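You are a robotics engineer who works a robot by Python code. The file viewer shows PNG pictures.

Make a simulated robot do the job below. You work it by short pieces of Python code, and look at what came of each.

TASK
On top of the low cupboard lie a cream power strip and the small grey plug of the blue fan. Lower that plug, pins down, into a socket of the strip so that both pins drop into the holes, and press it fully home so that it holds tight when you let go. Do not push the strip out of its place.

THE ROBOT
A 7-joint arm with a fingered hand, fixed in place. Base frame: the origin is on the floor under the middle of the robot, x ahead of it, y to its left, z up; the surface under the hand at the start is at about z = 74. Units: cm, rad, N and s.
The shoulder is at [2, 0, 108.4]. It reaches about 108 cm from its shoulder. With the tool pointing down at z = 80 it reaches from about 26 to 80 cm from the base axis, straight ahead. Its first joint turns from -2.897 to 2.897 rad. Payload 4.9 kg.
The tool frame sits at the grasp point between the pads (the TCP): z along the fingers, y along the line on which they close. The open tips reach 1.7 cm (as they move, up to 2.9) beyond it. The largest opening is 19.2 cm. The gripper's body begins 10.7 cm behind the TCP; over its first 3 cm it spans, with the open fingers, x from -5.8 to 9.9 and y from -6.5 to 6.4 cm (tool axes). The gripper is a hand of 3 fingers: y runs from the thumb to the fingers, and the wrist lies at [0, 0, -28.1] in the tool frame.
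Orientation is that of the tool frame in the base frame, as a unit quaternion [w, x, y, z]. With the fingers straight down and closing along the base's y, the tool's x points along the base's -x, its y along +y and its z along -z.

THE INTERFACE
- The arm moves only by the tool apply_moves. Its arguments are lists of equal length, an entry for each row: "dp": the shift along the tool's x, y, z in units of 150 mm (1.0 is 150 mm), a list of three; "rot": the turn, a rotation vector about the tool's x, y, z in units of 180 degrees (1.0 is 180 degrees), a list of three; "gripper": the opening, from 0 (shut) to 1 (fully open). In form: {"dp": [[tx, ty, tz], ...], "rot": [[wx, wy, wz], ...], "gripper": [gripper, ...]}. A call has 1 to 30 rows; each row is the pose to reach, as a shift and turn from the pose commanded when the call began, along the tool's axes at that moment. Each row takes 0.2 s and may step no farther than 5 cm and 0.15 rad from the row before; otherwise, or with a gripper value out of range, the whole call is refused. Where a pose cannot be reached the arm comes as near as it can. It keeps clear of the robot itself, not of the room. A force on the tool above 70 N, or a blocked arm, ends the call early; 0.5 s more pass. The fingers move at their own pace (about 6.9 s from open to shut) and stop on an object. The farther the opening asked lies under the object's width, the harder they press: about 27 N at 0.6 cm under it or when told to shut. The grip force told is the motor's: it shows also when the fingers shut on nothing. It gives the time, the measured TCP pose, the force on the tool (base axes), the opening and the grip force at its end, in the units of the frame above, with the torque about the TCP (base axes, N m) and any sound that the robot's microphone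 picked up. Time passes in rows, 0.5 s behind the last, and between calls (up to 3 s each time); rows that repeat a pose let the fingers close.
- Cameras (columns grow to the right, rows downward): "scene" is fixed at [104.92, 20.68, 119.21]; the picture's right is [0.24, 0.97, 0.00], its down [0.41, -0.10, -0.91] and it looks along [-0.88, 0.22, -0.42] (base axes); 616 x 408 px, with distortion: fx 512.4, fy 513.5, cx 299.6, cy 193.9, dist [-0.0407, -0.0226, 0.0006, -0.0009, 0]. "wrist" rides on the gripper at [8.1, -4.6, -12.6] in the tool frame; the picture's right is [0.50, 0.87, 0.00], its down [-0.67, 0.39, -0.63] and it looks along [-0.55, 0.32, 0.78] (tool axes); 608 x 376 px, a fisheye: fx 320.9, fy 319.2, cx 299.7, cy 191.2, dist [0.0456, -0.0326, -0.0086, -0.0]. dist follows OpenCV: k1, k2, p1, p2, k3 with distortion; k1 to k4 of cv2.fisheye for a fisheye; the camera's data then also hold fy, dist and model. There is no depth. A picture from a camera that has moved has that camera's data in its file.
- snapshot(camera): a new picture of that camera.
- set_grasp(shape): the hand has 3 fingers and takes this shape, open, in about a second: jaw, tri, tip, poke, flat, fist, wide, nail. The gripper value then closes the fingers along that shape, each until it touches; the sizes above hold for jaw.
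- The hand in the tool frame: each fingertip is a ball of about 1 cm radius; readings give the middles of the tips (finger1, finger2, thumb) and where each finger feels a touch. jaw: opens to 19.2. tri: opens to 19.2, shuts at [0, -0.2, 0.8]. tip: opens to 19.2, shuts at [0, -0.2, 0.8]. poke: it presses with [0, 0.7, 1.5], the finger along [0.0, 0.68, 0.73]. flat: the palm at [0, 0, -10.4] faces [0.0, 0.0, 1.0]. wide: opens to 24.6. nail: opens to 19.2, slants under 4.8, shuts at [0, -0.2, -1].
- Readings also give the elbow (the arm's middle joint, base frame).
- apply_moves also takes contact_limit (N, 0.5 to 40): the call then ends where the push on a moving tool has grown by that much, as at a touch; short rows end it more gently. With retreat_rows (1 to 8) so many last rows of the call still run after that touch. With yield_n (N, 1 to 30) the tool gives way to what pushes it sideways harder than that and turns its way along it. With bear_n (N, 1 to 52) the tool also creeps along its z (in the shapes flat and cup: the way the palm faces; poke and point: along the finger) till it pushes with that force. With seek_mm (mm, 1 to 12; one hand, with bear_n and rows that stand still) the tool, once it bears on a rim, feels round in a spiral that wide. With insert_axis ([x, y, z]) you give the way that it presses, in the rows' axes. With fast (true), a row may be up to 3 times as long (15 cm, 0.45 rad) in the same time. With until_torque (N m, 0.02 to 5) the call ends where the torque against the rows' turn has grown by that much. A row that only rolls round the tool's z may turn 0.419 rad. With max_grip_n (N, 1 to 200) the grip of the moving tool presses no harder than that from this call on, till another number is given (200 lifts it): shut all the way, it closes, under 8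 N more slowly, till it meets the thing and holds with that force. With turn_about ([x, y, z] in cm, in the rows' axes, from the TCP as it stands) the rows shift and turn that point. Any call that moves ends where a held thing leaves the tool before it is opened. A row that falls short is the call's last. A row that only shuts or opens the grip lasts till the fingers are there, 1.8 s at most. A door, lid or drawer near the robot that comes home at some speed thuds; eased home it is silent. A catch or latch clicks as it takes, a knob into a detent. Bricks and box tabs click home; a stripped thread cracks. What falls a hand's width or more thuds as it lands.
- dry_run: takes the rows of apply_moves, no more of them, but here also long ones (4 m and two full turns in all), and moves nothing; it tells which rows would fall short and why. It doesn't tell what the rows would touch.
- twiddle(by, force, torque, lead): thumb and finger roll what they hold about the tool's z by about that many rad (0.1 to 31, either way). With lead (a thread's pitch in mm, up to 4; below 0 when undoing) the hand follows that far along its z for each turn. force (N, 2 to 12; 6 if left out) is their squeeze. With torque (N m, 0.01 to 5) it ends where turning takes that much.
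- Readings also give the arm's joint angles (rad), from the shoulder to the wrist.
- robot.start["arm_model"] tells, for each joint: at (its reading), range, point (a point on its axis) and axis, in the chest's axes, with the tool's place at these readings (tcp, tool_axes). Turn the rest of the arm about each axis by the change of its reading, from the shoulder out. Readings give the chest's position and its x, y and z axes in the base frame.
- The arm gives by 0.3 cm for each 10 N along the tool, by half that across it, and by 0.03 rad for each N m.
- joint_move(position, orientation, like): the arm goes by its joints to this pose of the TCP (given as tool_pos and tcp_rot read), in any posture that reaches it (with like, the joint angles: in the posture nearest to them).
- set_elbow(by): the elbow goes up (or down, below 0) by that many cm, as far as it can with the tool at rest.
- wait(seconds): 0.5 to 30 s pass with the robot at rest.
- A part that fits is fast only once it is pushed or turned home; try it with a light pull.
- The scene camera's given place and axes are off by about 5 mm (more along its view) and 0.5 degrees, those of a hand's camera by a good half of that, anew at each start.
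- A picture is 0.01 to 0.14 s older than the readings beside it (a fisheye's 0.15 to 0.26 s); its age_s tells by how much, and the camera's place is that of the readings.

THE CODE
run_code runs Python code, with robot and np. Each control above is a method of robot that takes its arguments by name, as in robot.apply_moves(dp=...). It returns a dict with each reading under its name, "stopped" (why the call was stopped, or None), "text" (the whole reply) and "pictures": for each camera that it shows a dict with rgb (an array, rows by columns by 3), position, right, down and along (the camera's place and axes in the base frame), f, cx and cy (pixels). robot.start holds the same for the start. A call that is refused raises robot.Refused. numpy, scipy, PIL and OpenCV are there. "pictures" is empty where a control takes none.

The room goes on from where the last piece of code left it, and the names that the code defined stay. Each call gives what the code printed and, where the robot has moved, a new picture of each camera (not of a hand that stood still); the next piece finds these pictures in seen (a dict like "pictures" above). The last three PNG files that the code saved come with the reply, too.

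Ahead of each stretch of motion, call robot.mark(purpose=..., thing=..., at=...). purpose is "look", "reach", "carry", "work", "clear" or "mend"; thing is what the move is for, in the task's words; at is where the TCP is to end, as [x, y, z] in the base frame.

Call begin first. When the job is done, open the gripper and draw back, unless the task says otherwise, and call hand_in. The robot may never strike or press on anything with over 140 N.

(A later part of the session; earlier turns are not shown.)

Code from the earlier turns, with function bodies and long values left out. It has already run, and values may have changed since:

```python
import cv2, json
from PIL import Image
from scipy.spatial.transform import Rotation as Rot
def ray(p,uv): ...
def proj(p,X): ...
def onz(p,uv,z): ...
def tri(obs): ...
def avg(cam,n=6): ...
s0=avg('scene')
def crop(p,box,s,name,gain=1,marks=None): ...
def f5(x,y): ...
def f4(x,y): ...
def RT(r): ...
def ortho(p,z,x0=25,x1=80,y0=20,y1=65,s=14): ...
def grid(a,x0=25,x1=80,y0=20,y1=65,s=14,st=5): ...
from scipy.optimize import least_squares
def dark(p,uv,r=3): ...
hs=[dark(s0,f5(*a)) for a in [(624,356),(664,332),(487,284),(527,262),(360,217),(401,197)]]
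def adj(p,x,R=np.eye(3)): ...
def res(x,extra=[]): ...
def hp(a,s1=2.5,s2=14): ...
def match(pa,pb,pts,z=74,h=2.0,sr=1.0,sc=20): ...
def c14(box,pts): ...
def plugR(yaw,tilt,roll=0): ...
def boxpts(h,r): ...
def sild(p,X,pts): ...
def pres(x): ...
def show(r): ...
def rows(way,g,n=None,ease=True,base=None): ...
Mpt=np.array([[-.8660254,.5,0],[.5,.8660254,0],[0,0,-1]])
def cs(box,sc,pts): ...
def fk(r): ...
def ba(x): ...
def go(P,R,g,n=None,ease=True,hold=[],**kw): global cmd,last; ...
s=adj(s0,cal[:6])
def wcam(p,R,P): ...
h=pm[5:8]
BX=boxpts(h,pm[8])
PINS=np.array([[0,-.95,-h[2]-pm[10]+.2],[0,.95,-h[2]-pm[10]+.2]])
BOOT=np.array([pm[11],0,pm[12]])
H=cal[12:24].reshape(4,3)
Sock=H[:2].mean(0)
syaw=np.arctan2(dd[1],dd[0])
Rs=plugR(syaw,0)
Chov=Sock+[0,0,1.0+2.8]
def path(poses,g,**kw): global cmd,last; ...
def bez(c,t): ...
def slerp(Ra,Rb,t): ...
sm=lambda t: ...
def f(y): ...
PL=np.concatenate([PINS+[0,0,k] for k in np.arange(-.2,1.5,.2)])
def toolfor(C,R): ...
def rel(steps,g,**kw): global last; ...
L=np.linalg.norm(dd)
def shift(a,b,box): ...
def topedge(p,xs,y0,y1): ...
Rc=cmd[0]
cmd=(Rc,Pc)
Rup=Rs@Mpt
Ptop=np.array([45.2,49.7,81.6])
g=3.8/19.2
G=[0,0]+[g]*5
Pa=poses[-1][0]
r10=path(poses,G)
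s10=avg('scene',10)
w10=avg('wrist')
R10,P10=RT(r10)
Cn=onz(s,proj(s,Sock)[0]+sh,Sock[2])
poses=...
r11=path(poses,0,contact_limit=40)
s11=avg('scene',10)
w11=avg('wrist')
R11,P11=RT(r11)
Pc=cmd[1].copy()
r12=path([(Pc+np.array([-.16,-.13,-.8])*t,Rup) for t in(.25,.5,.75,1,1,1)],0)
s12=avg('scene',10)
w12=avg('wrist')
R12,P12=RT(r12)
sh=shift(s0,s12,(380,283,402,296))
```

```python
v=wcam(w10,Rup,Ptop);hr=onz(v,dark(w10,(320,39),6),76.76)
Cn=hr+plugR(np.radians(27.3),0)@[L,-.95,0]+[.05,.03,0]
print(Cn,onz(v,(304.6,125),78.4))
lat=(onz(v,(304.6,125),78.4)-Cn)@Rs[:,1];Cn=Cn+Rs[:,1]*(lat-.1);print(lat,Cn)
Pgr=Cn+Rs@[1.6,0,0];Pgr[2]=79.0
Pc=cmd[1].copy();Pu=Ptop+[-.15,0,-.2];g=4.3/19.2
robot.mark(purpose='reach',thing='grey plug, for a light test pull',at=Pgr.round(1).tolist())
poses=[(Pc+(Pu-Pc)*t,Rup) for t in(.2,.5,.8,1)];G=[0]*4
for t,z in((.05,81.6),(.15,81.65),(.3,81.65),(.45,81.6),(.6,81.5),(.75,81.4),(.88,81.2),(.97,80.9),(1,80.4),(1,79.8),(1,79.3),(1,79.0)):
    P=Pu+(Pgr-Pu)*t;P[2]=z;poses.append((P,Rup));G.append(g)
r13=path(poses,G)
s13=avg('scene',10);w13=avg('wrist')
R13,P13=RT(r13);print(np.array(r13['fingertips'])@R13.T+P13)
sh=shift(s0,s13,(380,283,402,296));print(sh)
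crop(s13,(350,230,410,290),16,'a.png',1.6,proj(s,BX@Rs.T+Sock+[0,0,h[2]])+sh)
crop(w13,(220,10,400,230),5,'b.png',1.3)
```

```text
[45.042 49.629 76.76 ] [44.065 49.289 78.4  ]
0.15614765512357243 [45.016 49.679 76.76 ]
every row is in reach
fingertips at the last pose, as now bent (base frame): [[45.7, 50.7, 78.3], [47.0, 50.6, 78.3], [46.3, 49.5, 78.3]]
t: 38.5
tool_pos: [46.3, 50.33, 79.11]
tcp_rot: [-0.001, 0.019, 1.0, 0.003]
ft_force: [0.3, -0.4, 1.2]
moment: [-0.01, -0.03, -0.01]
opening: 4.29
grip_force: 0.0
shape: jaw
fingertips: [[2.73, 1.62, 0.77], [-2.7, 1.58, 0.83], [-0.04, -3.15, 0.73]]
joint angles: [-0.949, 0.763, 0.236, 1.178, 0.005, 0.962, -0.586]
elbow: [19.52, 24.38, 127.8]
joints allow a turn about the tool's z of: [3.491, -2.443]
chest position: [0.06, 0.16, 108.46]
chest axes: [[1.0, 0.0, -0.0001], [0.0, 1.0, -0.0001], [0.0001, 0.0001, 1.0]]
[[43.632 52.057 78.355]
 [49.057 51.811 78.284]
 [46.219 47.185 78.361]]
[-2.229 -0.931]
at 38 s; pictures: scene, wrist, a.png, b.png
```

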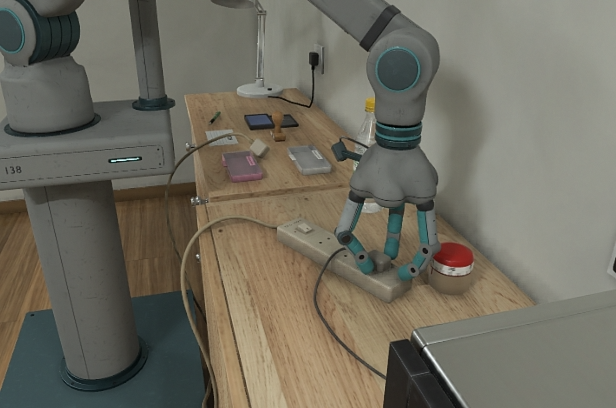

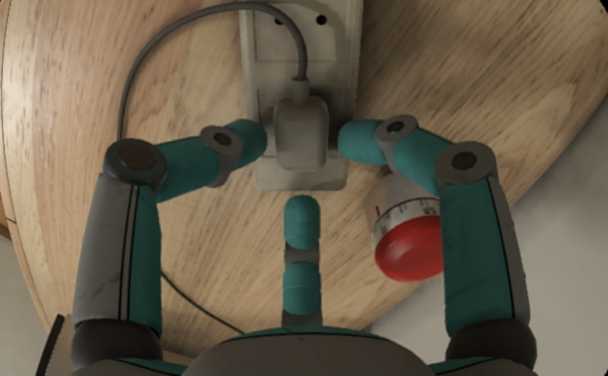

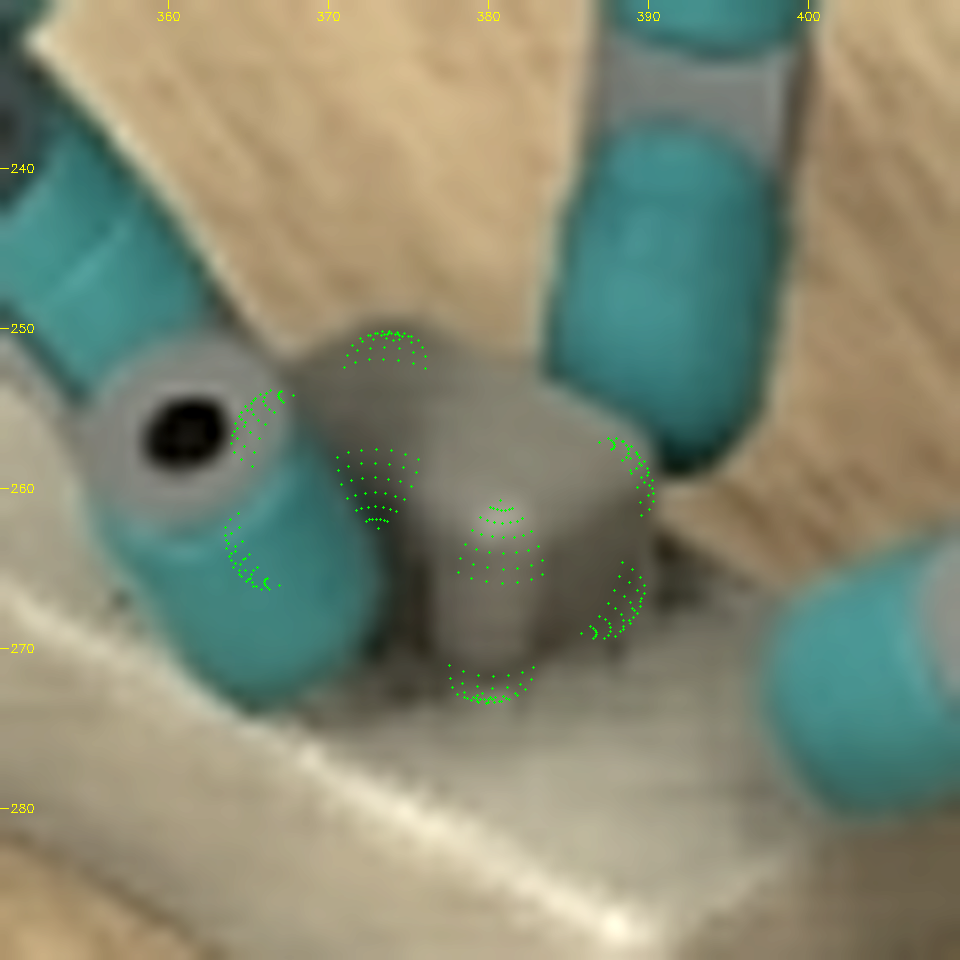

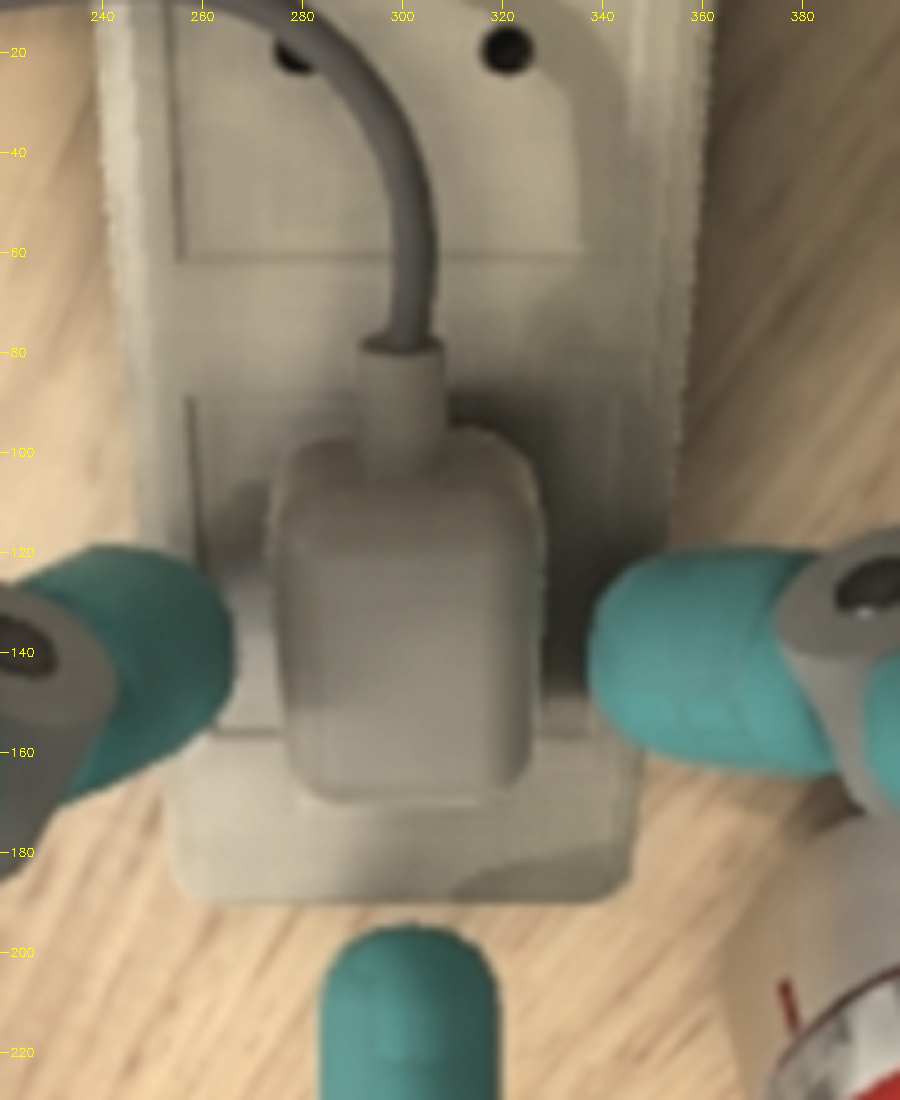

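```python
robot.mark(purpose='work',thing='light test pull on the grey plug',at=(Pgr+[0,0,.3]).round(1).tolist())
r14=path([(Pgr,Rup)]*3,0,max_grip_n=10)
s14=avg('scene',10);w14=avg('wrist')
r15=path([(Pgr+[0,0,z],Rup) for z in(.12,.24,.35,.35,.35,.35)],0)
s15=avg('scene',10);w15=avg('wrist')
for a,b in((s13,s14),(s14,s15)): print('strip',shift(a,b,(380,283,402,296)),'far end',shift(a,b,(280,218,320,240)),'plug',shift(a,b,(372,247,383,256)))
for p in(w13,w14,w15): print(dark(p,(321,20),8))
ims=[cv2.resize(p['rgb'][240:310,355:420],None,fx=7,fy=7,interpolation=cv2.INTER_CUBIC) for p in(s13,s14,s15)]
Image.fromarray(np.hstack(ims)).save('a.png')
ims=[cv2.resize(p['rgb'][0:210,230:380],None,fx=3,fy=3,interpolation=cv2.INTER_CUBIC) for p in(w13,w14,w15)]
Image.fromarray(np.hstack(ims)).save('b.png')
```

```text
every row is in reach
fingertips at the last pose, as now bent (base frame): [[43.7, 52.0, 78.2], [49.1, 51.8, 78.2], [46.2, 47.2, 78.2]]
t: 40.6
tool_pos: [46.3, 50.3, 79.09]
tcp_rot: [-0.001, 0.019, 1.0, 0.003]
ft_force: [-0.3, -0.3, 0.1]
mean force: [0.08, -0.08, 0.06]
moment: [0.02, -0.02, 0.01]
opening: 2.23
grip_force: 7.0
shape: jaw
fingertips: [[2.0, 1.21, 0.68], [-0.72, 0.39, 0.56], [0.05, -2.31, 0.83]]
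touch: [[1.63, 0.61, 0.73], [0.01, 0.05, 0.71], [0.4, -1.74, 0.78]]
joint angles: [-0.949, 0.763, 0.236, 1.18, 0.005, 0.962, -0.586]
elbow: [19.52, 24.38, 127.8]
joints allow a turn about the tool's z of: [3.491, -2.443]
chest position: [0.06, 0.16, 108.46]
chest axes: [[1.0, 0.0, -0.0001], [0.0, 1.0, -0.0001], [0.0001, 0.0001, 1.0]]
every row is in reach
fingertips at the last pose, as now bent (base frame): [[44.4, 51.6, 78.6], [47.1, 50.7, 78.7], [46.3, 47.9, 78.5]]
t: 41.9
tool_pos: [46.36, 50.37, 79.29]
tcp_rot: [0.0, 0.019, 1.0, 0.003]
ft_force: [0.5, -0.7, -0.4]
mean force: [0.05, -0.32, -0.94]
moment: [-0.01, -0.03, -0.01]
opening: 2.19
grip_force: 6.9
shape: jaw
fingertips: [[2.0, 1.21, 0.68], [-0.72, 0.39, 0.56], [0.0, -2.23, 0.91]]
touch: [[1.57, 0.62, 0.68], [-0.06, 0.04, 0.75], [0.4, -1.75, 0.75]]
joint angles: [-0.949, 0.757, 0.234, 1.182, 0.005, 0.965, -0.586]
elbow: [19.43, 24.34, 128.22]
joints allow a turn about the tool's z of: [3.491, -2.443]
chest position: [0.06, 0.16, 108.46]
chest axes: [[1.0, 0.0, -0.0001], [0.0, 1.0, -0.0001], [0.0001, 0.0001, 1.0]]
strip [0.137 0.013] far end [0.022 0.019] plug [ 0.089 -0.171]
strip [ 0.076 -0.023] far end [-0.001  0.006] plug [-0.542  0.641]
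[321.292  19.245]
[321.83  19.98]
[321.782  19.15 ]
at 42 s; pictures: scene, wrist, a.png, b.png
```

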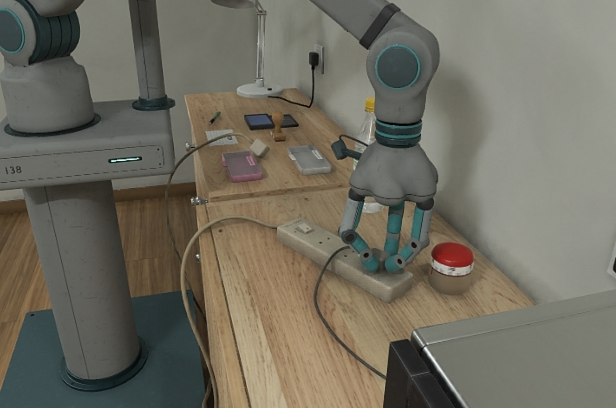

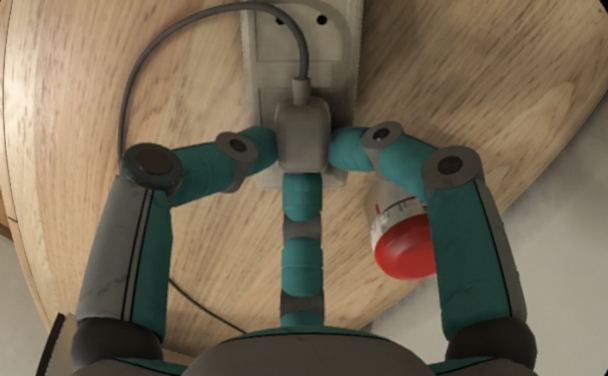

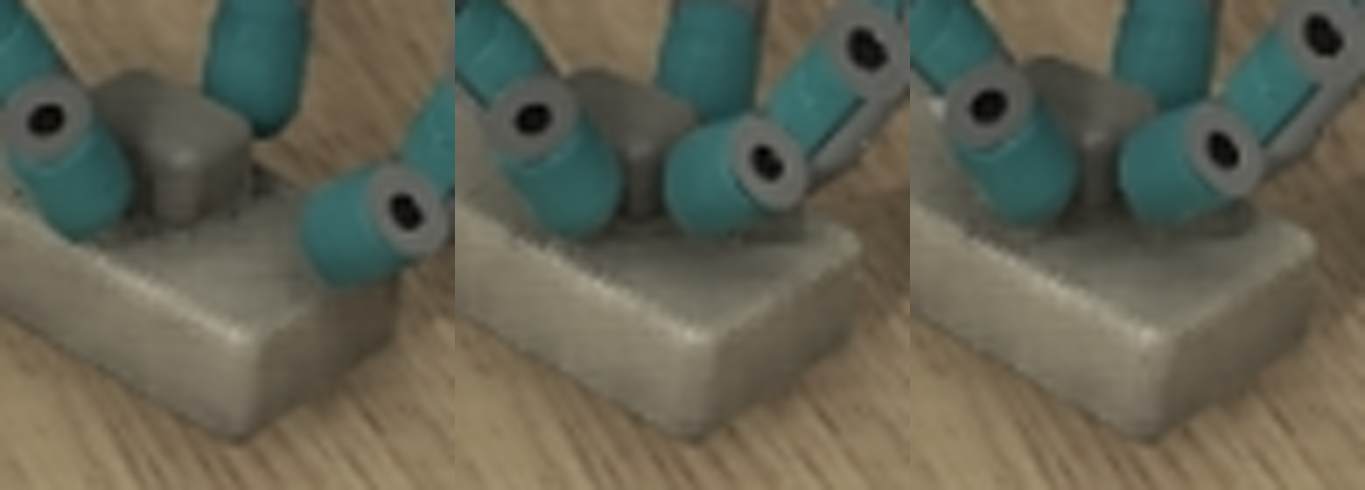

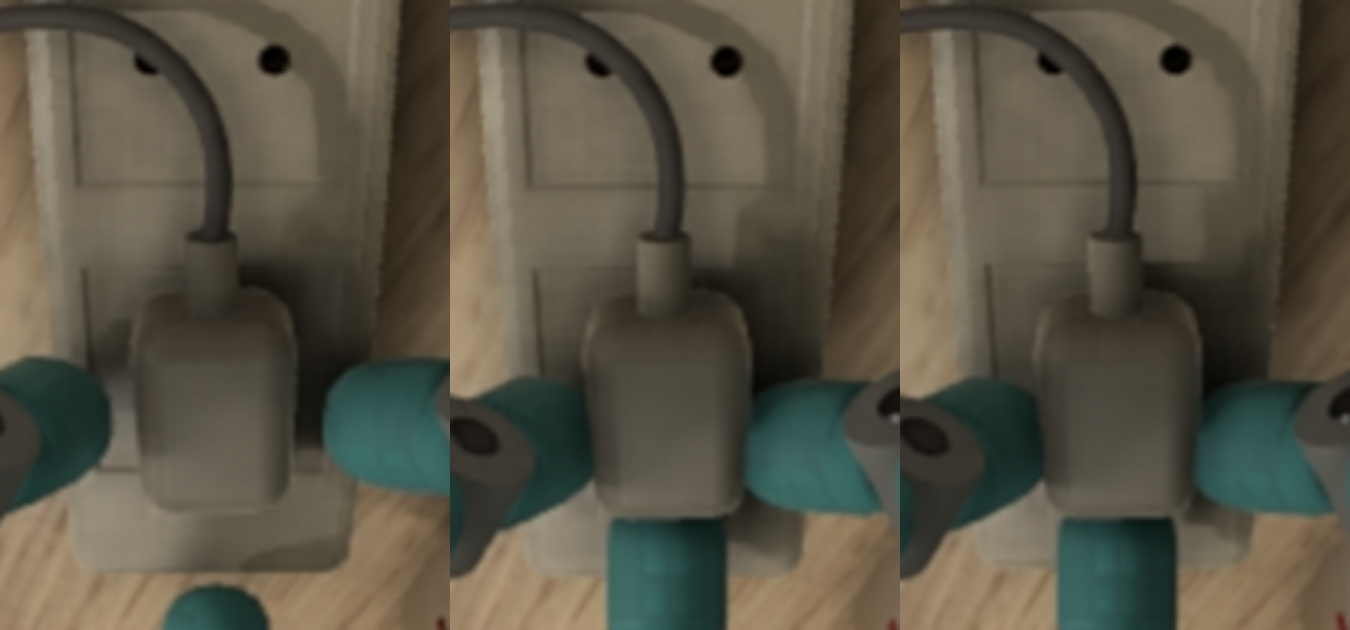

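```python
def gapof(p,xs=np.arange(376,381)):
    sh=shift(s0,p,(380,283,402,296));e=topedge(p,xs,232,260)-sh
    return sh,least_squares(lambda z:sild(s,BX@Rs.T+Sock+[0,0,h[2]+z[0]],e),[.2]).x
for p in(s13,s14,s15): print(gapof(p))
robot.mark(purpose='mend',thing='lift the grey plug clear to press it home again',at=(Pgr+[0,0,2.6]).round(1).tolist())
r16=path([(Pgr+[0,0,z],Rup) for z in(.55,.95,1.45,1.95,2.4,2.6,2.6,2.6)],0,max_grip_n=20)
s16=avg('scene',12);w16=avg('wrist',8)
print(gapof(s16))
crop(s16,(357,228,407,278),20,'a.png',2.0)
crop(w16,(245,5,365,185),6,'b.png',1.8)
```

```text
(array([-2.229, -0.931]), array([0.263]))
(array([-1.831, -0.785]), array([0.294]))
(array([-2.251, -0.938]), array([0.583]))
every row is in reach
fingertips at the last pose, as now bent (base frame): [[44.4, 51.6, 80.9], [47.1, 50.7, 81.0], [46.3, 48.0, 80.8]]
t: 43.8
tool_pos: [46.34, 50.38, 81.5]
tcp_rot: [0.0, 0.019, 1.0, 0.003]
ft_force: [0.2, -0.3, 0.2]
mean force: [-0.28, 0.02, 0.02]
moment: [0.02, -0.01, 0.0]
opening: 2.2
grip_force: 13.7
shape: jaw
fingertips: [[1.83, 1.25, 0.59], [-0.47, 0.27, 0.47], [-0.05, -2.2, 0.72]]
touch: [[1.53, 0.72, 0.67], [0.16, -0.04, 0.58], [0.23, -1.59, 0.72]]
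joint angles: [-0.949, 0.731, 0.223, 1.185, 0.005, 0.998, -0.586]
elbow: [19.22, 23.97, 128.93]
joints allow a turn about the tool's z of: [3.491, -2.443]
chest position: [0.06, 0.16, 108.46]
chest axes: [[1.0, 0.0, -0.0001], [0.0, 1.0, -0.0001], [0.0001, 0.0001, 1.0]]
Traceback (most recent call last):
  File "code29", line 9, in <module>
    print(gapof(s16))
          ~~~~~^^^^^
  File "code29", line 3, in gapof
    sh=shift(s0,p,(380,283,402,296));e=topedge(p,xs,232,260)-sh
                                       ~~~~~~~^^^^^^^^^^^^^^
  File "code23", line 11, in topedge
    c=G[y0:y1,x];d=-np.diff(c);i=d.argmax();w_=np.clip(d[i-2:i+3],0,None);o.append(y0+.5+(w_*np.arange(i-2,i+3)).sum()/w_.sum())
                                                                                          ~~^~~~~~~~~~~~~~~~~~~
ValueError: operands could not be broadcast together with shapes (0,) (5,)
at 44 s; pictures: scene, wrist
```

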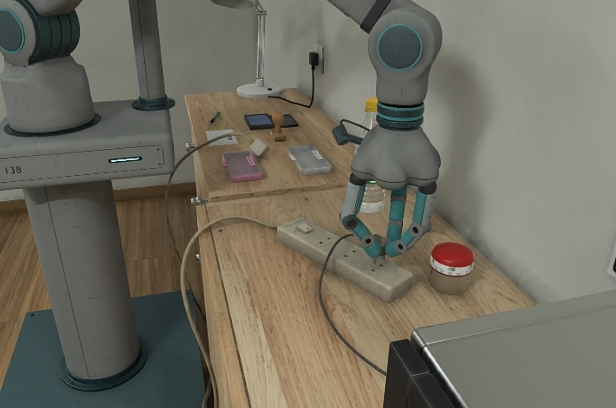

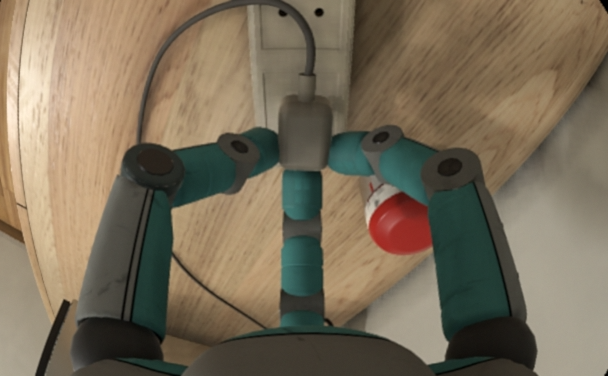

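```python
crop(s16,(357,228,407,278),20,'a.png',2.0)
crop(w16,(262,65,352,180),9,'b.png',1.8)
crop(s16,(270,205,430,310),7,'c.png',1.5)
hs16=np.array([dark(s16,u+[-1.8,-.9]) for u in hs]);print(hs16-np.array(hs))
print(dark(w16,(319,12),7),dark(w16,(283,13),6))
```

```text
[[-1.488 -1.29 ]
 [-1.692 -1.227]
 [-1.737 -0.927]
 [-1.449 -0.976]
 [-1.341 -1.013]
 [-1.658 -0.842]]
[318.642  11.948] [283.052  11.262]
at 44 s; pictures: a.png, b.png, c.png
```

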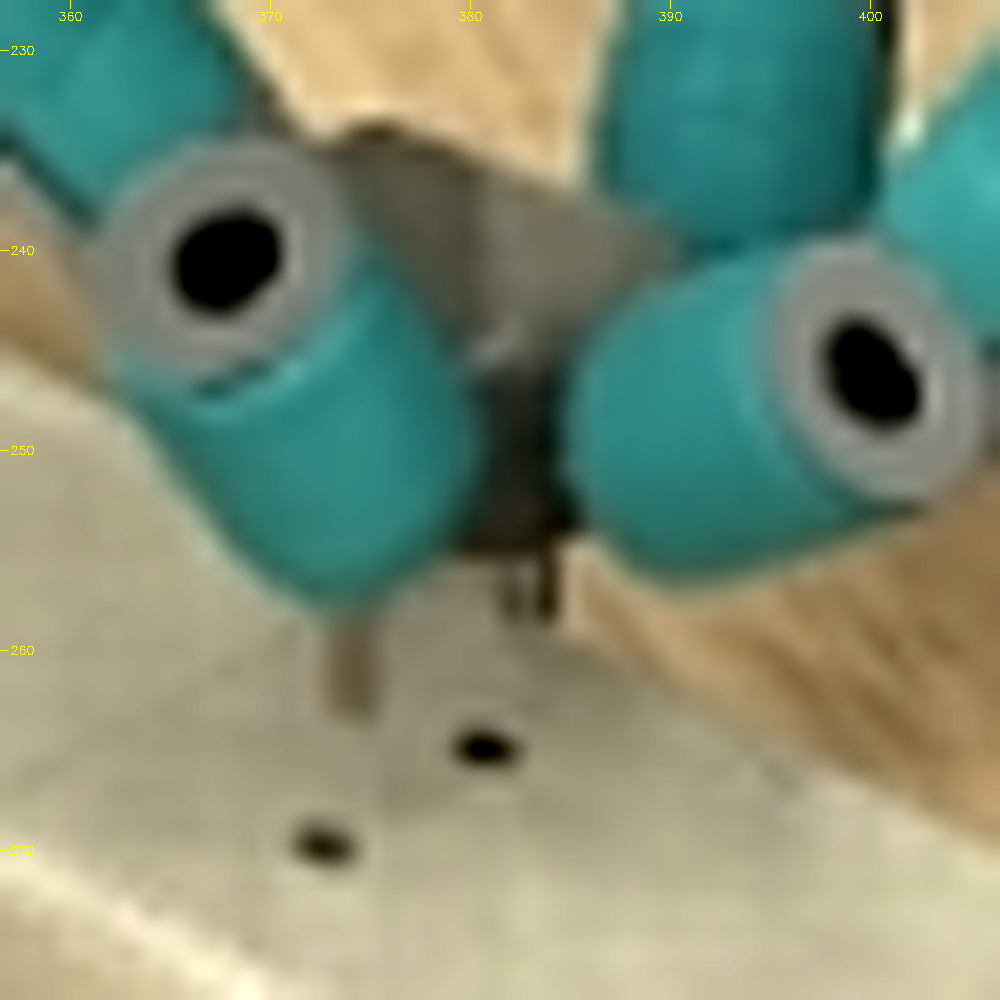

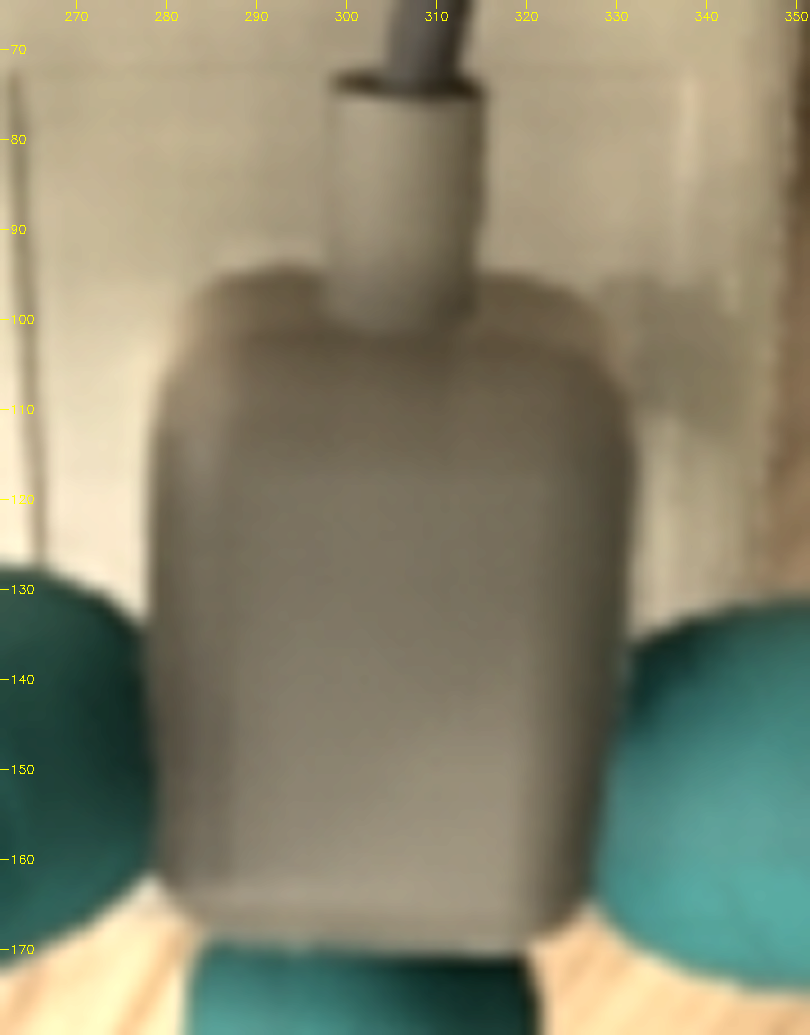

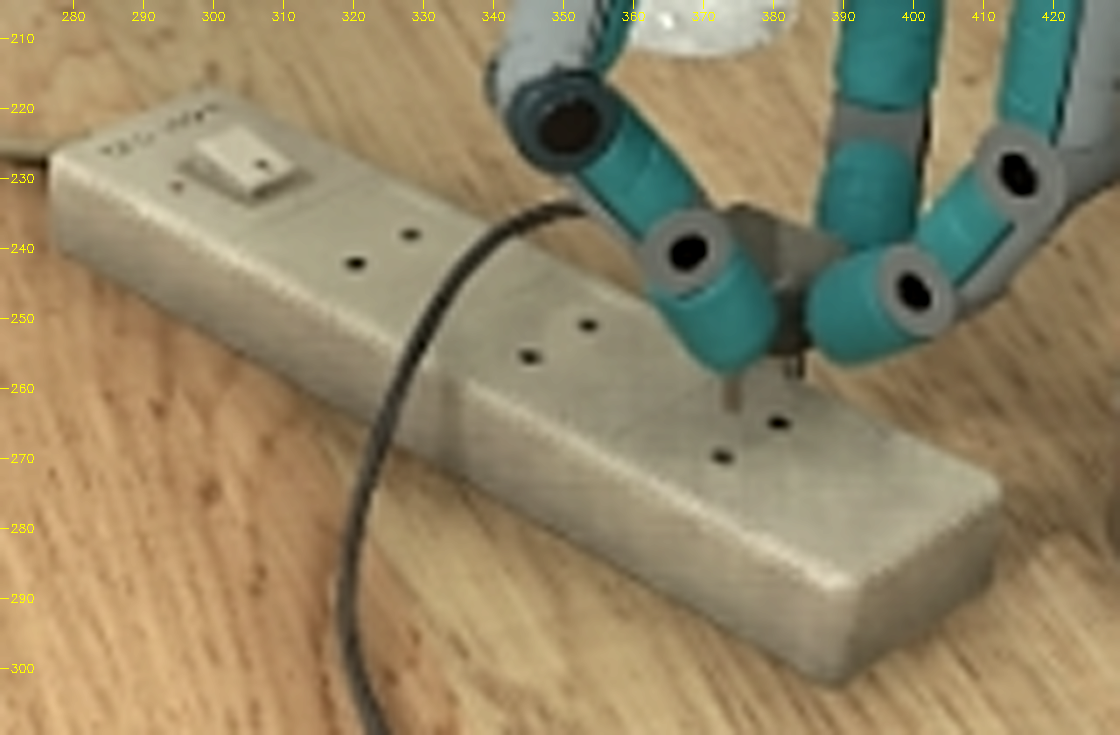

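```python
sil_w16=cs((262,65),9,[(190,300),(230,272),(290,263),(500,272),(560,284),(605,325),(630,400),(638,470),(632,570),(620,700),(605,820),(595,890),(570,928),(510,953),(400,952),(280,943),(210,933),(170,900),(157,850),(153,720),(149,580),(150,450),(162,365)])
boot_w16=cs((262,65),9,[(408,95)])
sil_s16=cs((357,228),20,[(380,122),(440,140),(520,168),(580,190),(650,218),(685,255),(510,558)])
pins_s16=cs((357,228),20,[(352,692),(527,598)])
H6=np.array([onz(s,u,76.76) for u in hs])
def mv(Hh,q): return (Hh-Sock)@plugR(q[2],0).T+Sock+[q[0],q[1],0]
hw16=dark(w16,(319,12),7)
v0=wcam(w16,Rup,cmd[1]-[.05,.03,0])
def f(y):
    R=plugR(*y[3:6]);C=y[:3];X=BX@R.T+C;v=adj(v0,y[6:12]);q=y[12:15]
    return np.r_[(sild(s,X,sil_s16)+.25)/.5,sild(v,X,sil_w16)/.5,((proj(s,PINS@R.T+C)-pins_s16)/[.3,.5]).ravel(),(proj(v,R@BOOT+C)-boot_w16).ravel()/[.7,3],(proj(v,mv(H,q)[3])-hw16).ravel()/.3,(proj(s,mv(H6,q))-hs16).ravel()/.2,y[6:9]/.08,y[9:12]/.0025]
o=least_squares(f,np.r_[Chov,syaw,0,0,np.zeros(9)]);y=o.x;print(o.cost,y[:3],np.degrees(y[3:6]),y[6:],np.sqrt(np.diag(np.linalg.inv(o.jac.T@o.jac))),o.fun,sep='\n')
Rq=plugR(*y[3:6]);Cq=y[:3];v=adj(v0,y[6:12]);Sock2=Sock+[y[12],y[13],0];syaw2=syaw+y[14];Rs2=plugR(syaw2,0)
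print(Sock2,np.degrees(syaw2),'pins in socket frame',(PINS@Rq.T+Cq-Sock2)@Rs2)
Rh=cmd[0].T@Rq;Ch=cmd[0].T@(Cq-cmd[1])
print(Ch,'touch in plug',(np.array(r16['touch'])-Ch)@Rh,'tips in plug',(np.array(r16['fingertips'])-Ch)@Rh,sep='\n')
X=np.r_[BX,PL]@Rq.T+Cq
crop(s16,(357,228,407,278),20,'a.png',2.0,proj(s,X))
crop(w16,(262,65,352,180),9,'b.png',1.8,proj(v,X))
```

```text
10.306381693123459
[44.674 49.646 80.609]
[26.144  5.041  1.09 ]
[ 0.051  0.037 -0.01   0.001 -0.001  0.    -0.371 -0.103  0.005]
[0.03  0.027 0.033 0.007 0.021 0.017 0.042 0.042 0.05  0.002 0.002 0.002 0.024 0.023 0.004]
[-0.172  0.045  0.319  0.432  0.345 -0.334  0.85   0.13   0.608  1.56   1.184  0.044 -0.943 -1.01  -0.085  0.425  0.156 -0.96  -0.744  0.171  0.959
  1.433  0.302  0.105 -0.12  -1.314 -0.787  0.001 -0.315 -0.36   0.38  -0.019 -0.683 -0.078  0.026 -0.825 -0.048  0.018 -0.435  0.351  0.317  0.093
  1.048 -0.616 -0.643 -0.328 -0.798  0.552  0.556 -0.275  0.639  0.468 -0.128  0.225 -0.28   0.023]
[44.935 49.615 76.763] 28.164812509554142 pins in socket frame [[-0.017 -0.757  1.234]
 [ 0.047  1.142  1.27 ]]
[ 1.726 -0.845  0.991]
touch in plug
[[ 0.938  1.29   0.215]
 [ 1.79  -0.027  0.256]
 [ 0.985 -1.36   0.211]]
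tips in plug
[[ 0.932  1.901  0.284]
 [ 2.498 -0.052  0.304]
 [ 0.943 -2.03   0.228]]
at 44 s; pictures: a.png, b.png
```

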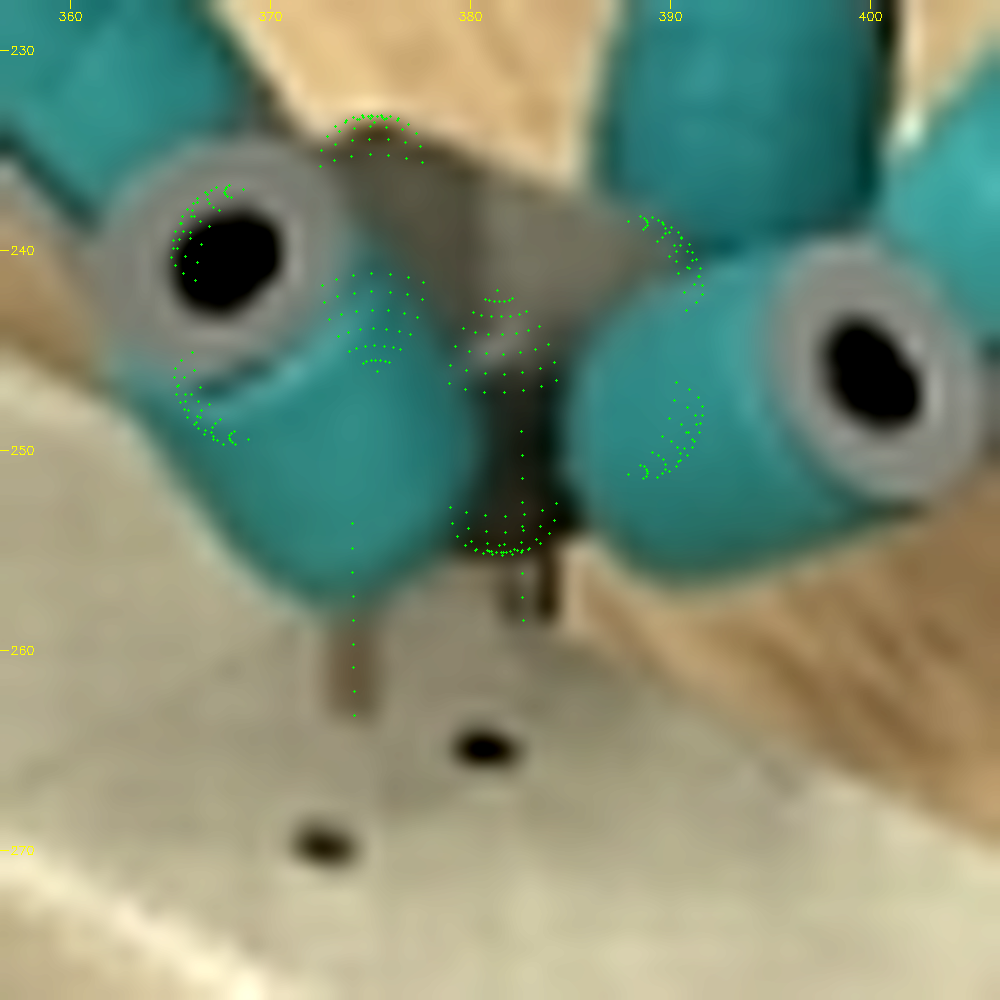

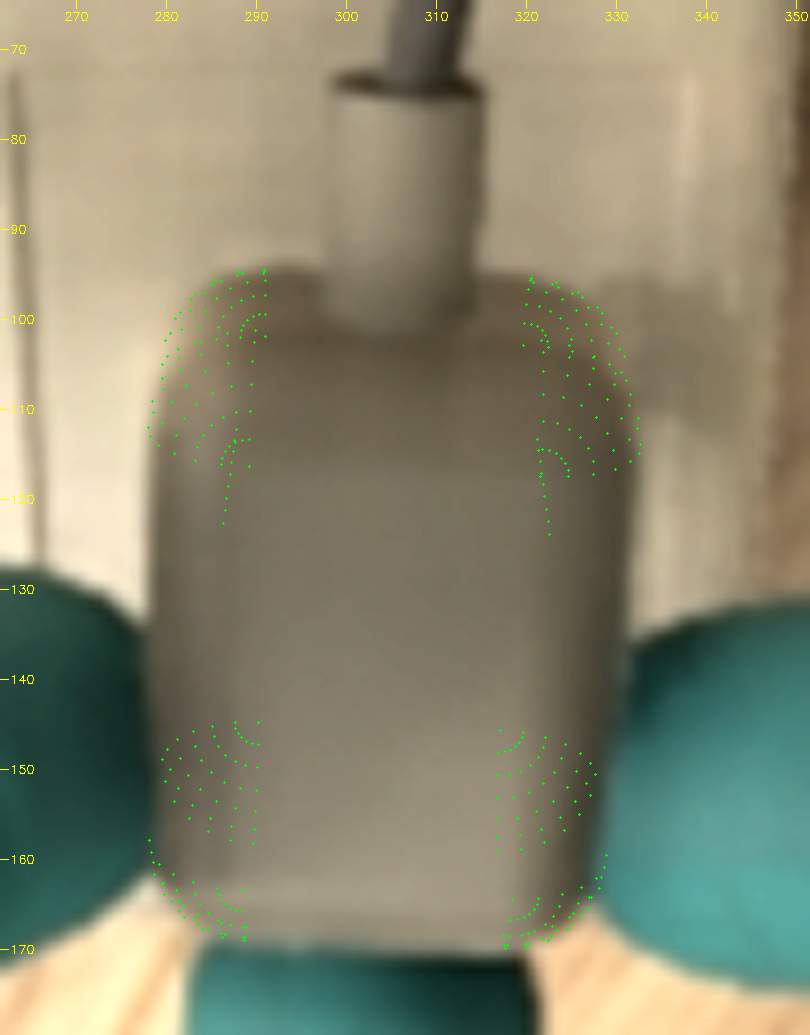

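```python
Rdes=plugR(syaw2-.005,np.radians(.3),0)
Tq=Cq+Rq@[0,0,-2.8]
poses=[]
for t in(.2,.55,.85,1):
    R_=slerp(Rq,Rdes,t);Tp=Tq+(Sock2+[0,0,.5]-Tq)*t;poses.append(toolfor(Tp+R_@[0,0,2.8],R_))
for z in [.35,.2,.05,-.1,-.3,-.55,-.8,-1.05,-1.25,-1.4,-1.52,-1.52,-1.52]: poses.append(toolfor(Sock2+[0,0,2.8+z],Rdes))
robot.mark(purpose='work',thing='grey plug into the socket, pressed home',at=poses[-1][0].round(1).tolist())
print(poses[-1][0])
r17=path(poses,0,contact_limit=4)
def look(r):
    a=avg('scene',10);b=avg('wrist');R_,P_=RT(r)
    print('cmd',cmd[1],'tips',np.array(r['fingertips'])@R_.T+P_)
    try: print('gap',gapof(a))
    except Exception as e: print(e)
    print('strip',shift(s16,a,(380,283,402,296)),shift(s16,a,(280,218,320,240)))
    crop(a,(350,235,420,305),13,'a.png',1.6);crop(b,(220,0,400,220),4,'b.png',1.3)
    return a,b
s17,w17=look(r17)
```

```text
[46.726 50.497 78.873]
every row is in reach
fingertips at the last pose, as now bent (base frame): [[44.8, 51.7, 78.3], [47.1, 50.7, 78.3], [46.6, 48.2, 78.3]]
t: 46.5
tool_pos: [46.81, 50.43, 80.34]
tcp_rot: [-0.031, 0.006, 0.999, -0.027]
ft_force: [-0.4, 0.6, 1.3]
moment: [-0.03, 0.04, -0.02]
opening: 2.28
grip_force: 18.0
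shape: jaw
fingertips: [[1.94, 1.23, 0.57], [-0.44, 0.16, 0.47], [-0.05, -2.2, 0.72]]
touch: [[1.66, 0.52, 0.61], [0.27, -0.18, 0.64], [0.3, -1.74, 0.68]]
joint angles: [-0.939, 0.843, 0.187, 1.07, 0.021, 1.121, -0.632]
elbow: [20.5, 25.04, 126.21]
joints allow a turn about the tool's z of: [3.491, -2.269]
chest position: [0.06, 0.16, 108.46]
chest axes: [[1.0, 0.0, -0.0001], [0.0, 1.0, -0.0001], [0.0001, 0.0001, 1.0]]
stopped in row 11: the force on the tool changed by as much as was asked; the commanded pose now lies on the row's line, as far along as the tool got
cmd [46.81 50.43 80.34] tips [[44.851 51.654 79.825]
 [47.222 50.559 79.836]
 [46.792 48.194 79.739]]
gap (array([-1.681, -1.196]), array([1.63]))
strip [0.015 0.156] [0.06  0.025]
at 46 s; pictures: scene, wrist, a.png, b.png
```

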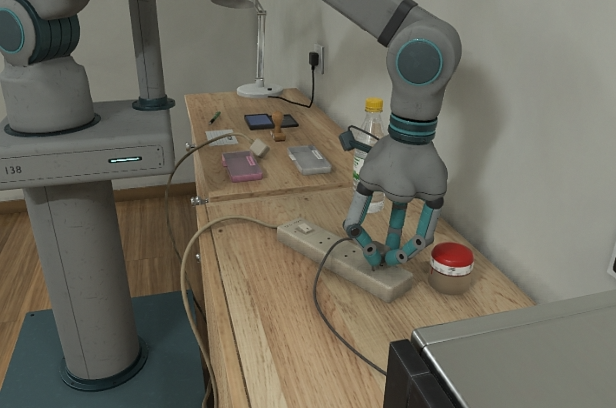

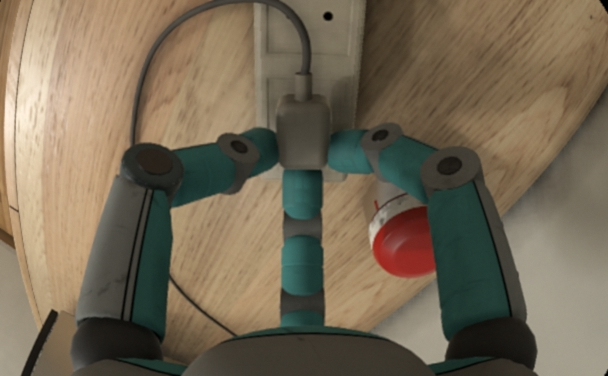

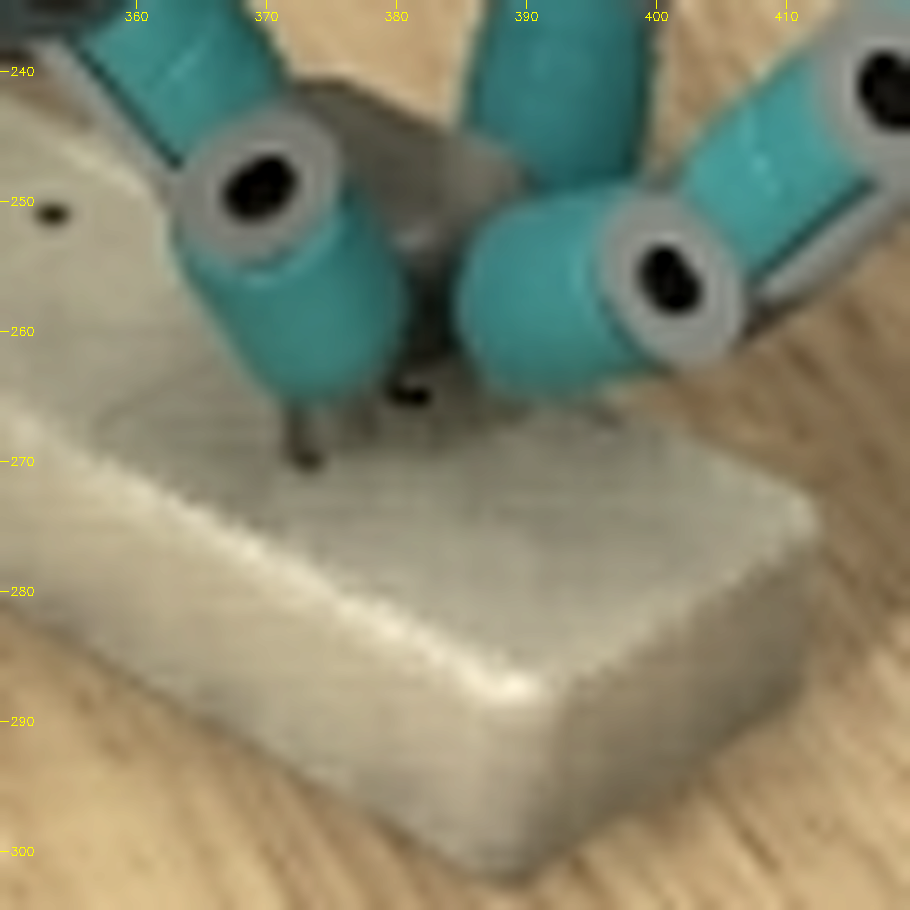

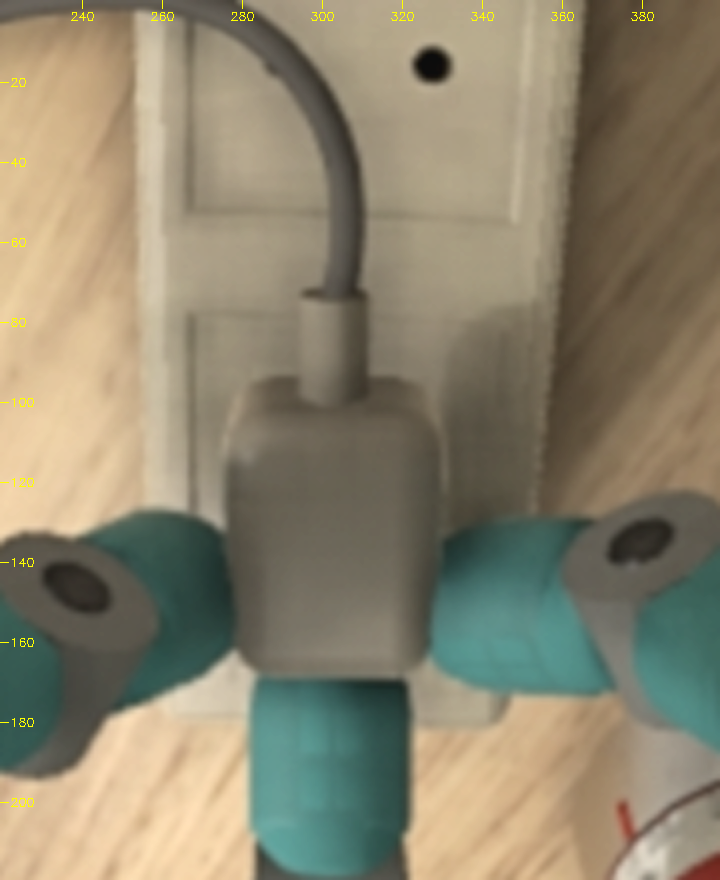

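```python
s17=avg('scene',16)
crop(s17,(357,232,407,282),20,'a.png',2.0,hs16[:2])
crop(w17,(250,60,365,190),8,'b.png',1.8)
print(dark(w17,(328,16),7))
```

```text
[327.587  15.858]
at 46 s; pictures: a.png, b.png
```

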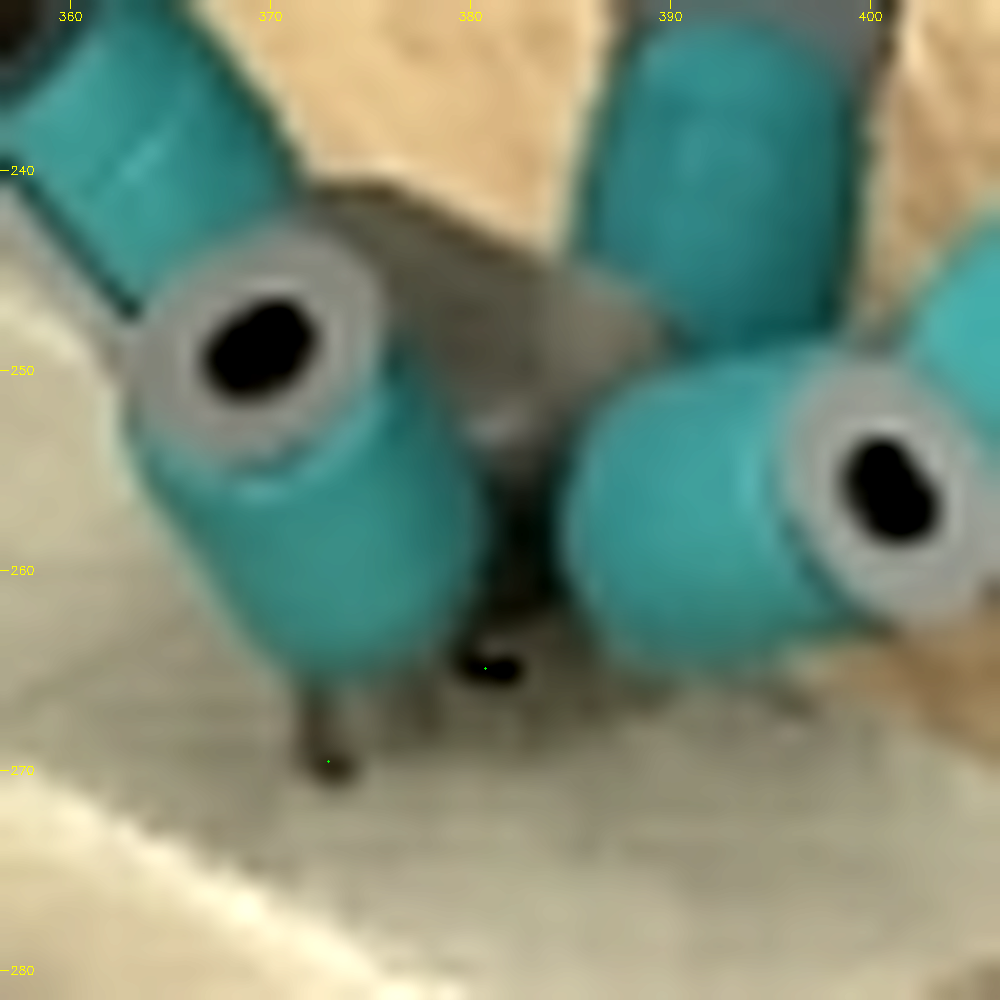

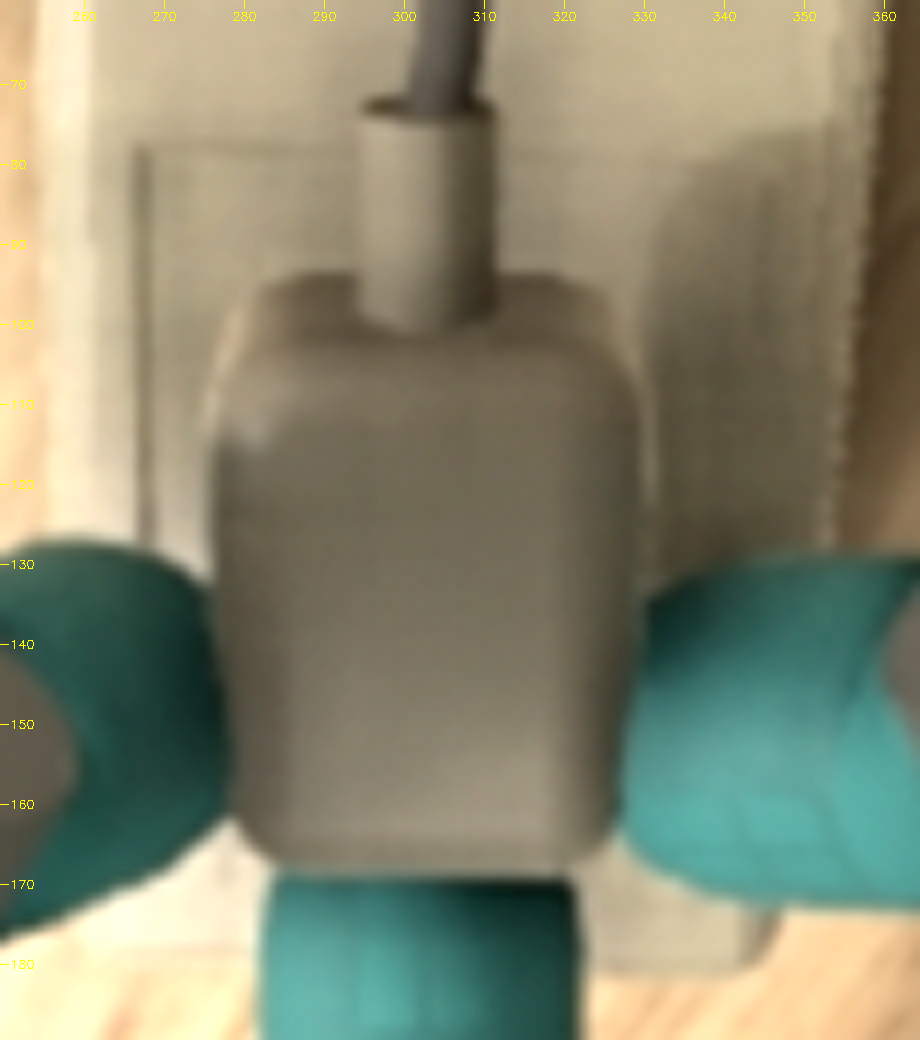

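```python
sil_w17=cs((250,60),8,[(235,305),(270,281),(320,272),(530,273),(580,285),(612,320),(640,400),(649,480),(645,580),(635,700),(625,800),(610,848),(570,873),(480,877),(380,876),(290,871),(245,843),(229,790),(220,680),(211,580),(207,480),(210,400)])
boot_w17=cs((250,60),8,[(427,120)])
sil_s17=cs((357,232),20,[(370,181),(430,200),(500,232),(570,256),(640,292),(685,335),(520,617)])
hw17=dark(w17,(328,16),7);H2=mv(H,y[12:15]);R17,P17=RT(r17);Rline=poses[-1][1];Pline=poses[-1][0].copy();Pline[2]=P17[2]
v0=wcam(w17,R17,P17)
def f(y):
    R=plugR(*y[3:6]);C=y[:3];X=BX@R.T+C;v=adj(v0,y[6:12])
    return np.r_[(sild(s,X,sil_s17)+.25)/.5,sild(v,X,sil_w17)/.5,(proj(s,R@PINS[0]+C)[0,0]-(357+317/20-.5))/.4,(proj(v,R@BOOT+C)-boot_w17).ravel()/[.7,3],(proj(v,H2[3])-hw17).ravel()/.3,y[6:9]/.08,y[9:12]/.0025]
o=least_squares(f,np.r_[Sock2+[0,0,2.8],syaw,0,0,np.zeros(6)]);y2=o.x;print(o.cost,y2[:3],np.degrees(y2[3:6]),y2[6:],np.sqrt(np.diag(np.linalg.inv(o.jac.T@o.jac))),o.fun,sep='\n')
Rq=plugR(*y2[3:6]);Cq=y2[:3]
print('pins in socket frame',(PINS@Rq.T+Cq-Sock2)@Rs2,(Cq-Sock2)@Rs2, Rot.from_matrix(Rline@R17.T).as_rotvec())
v=adj(v0,y2[6:12])
print([ (onz(v,u,76.8)-Sock2)@Rs2 for u in [(267.2,79),(268,125),(266,52.5),(348.5,54),(266,10),(350.5,12)]])
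```

```text
12.372765284075419
[44.91  49.427 79.596]
[29.972  0.939 -0.886]
[-0.059 -0.012  0.031 -0.     0.001  0.001]
[0.023 0.022 0.036 0.007 0.027 0.022 0.039 0.04  0.051 0.002 0.002 0.002]
[-0.281  0.347  0.175  0.738  0.251  0.969  1.081  1.315  0.848  1.086  0.388 -0.463 -1.718 -1.053  1.324  1.219 -0.206 -1.49   0.602  0.552  0.48
  0.006 -0.641 -0.291 -1.244 -0.326  0.713  0.503 -0.499 -0.903 -0.634 -1.119 -0.349 -0.636 -0.739 -0.149  0.391 -0.183  0.343  0.562]
pins in socket frame [[-0.038 -1.142  0.244]
 [-0.097  0.757  0.215]] [-0.111 -0.153  2.833] [-0.002  0.002  0.004]
[array([-1.999, -2.148,  0.037]), array([ 0.753, -2.161,  0.037]), array([-3.477, -2.189,  0.037]), array([-3.524,  2.152,  0.037]), array([-5.757, -2.168,  0.037]), array([-5.782,  2.108,  0.037])]
at 46 s; pictures: none, as the robot has not moved
```

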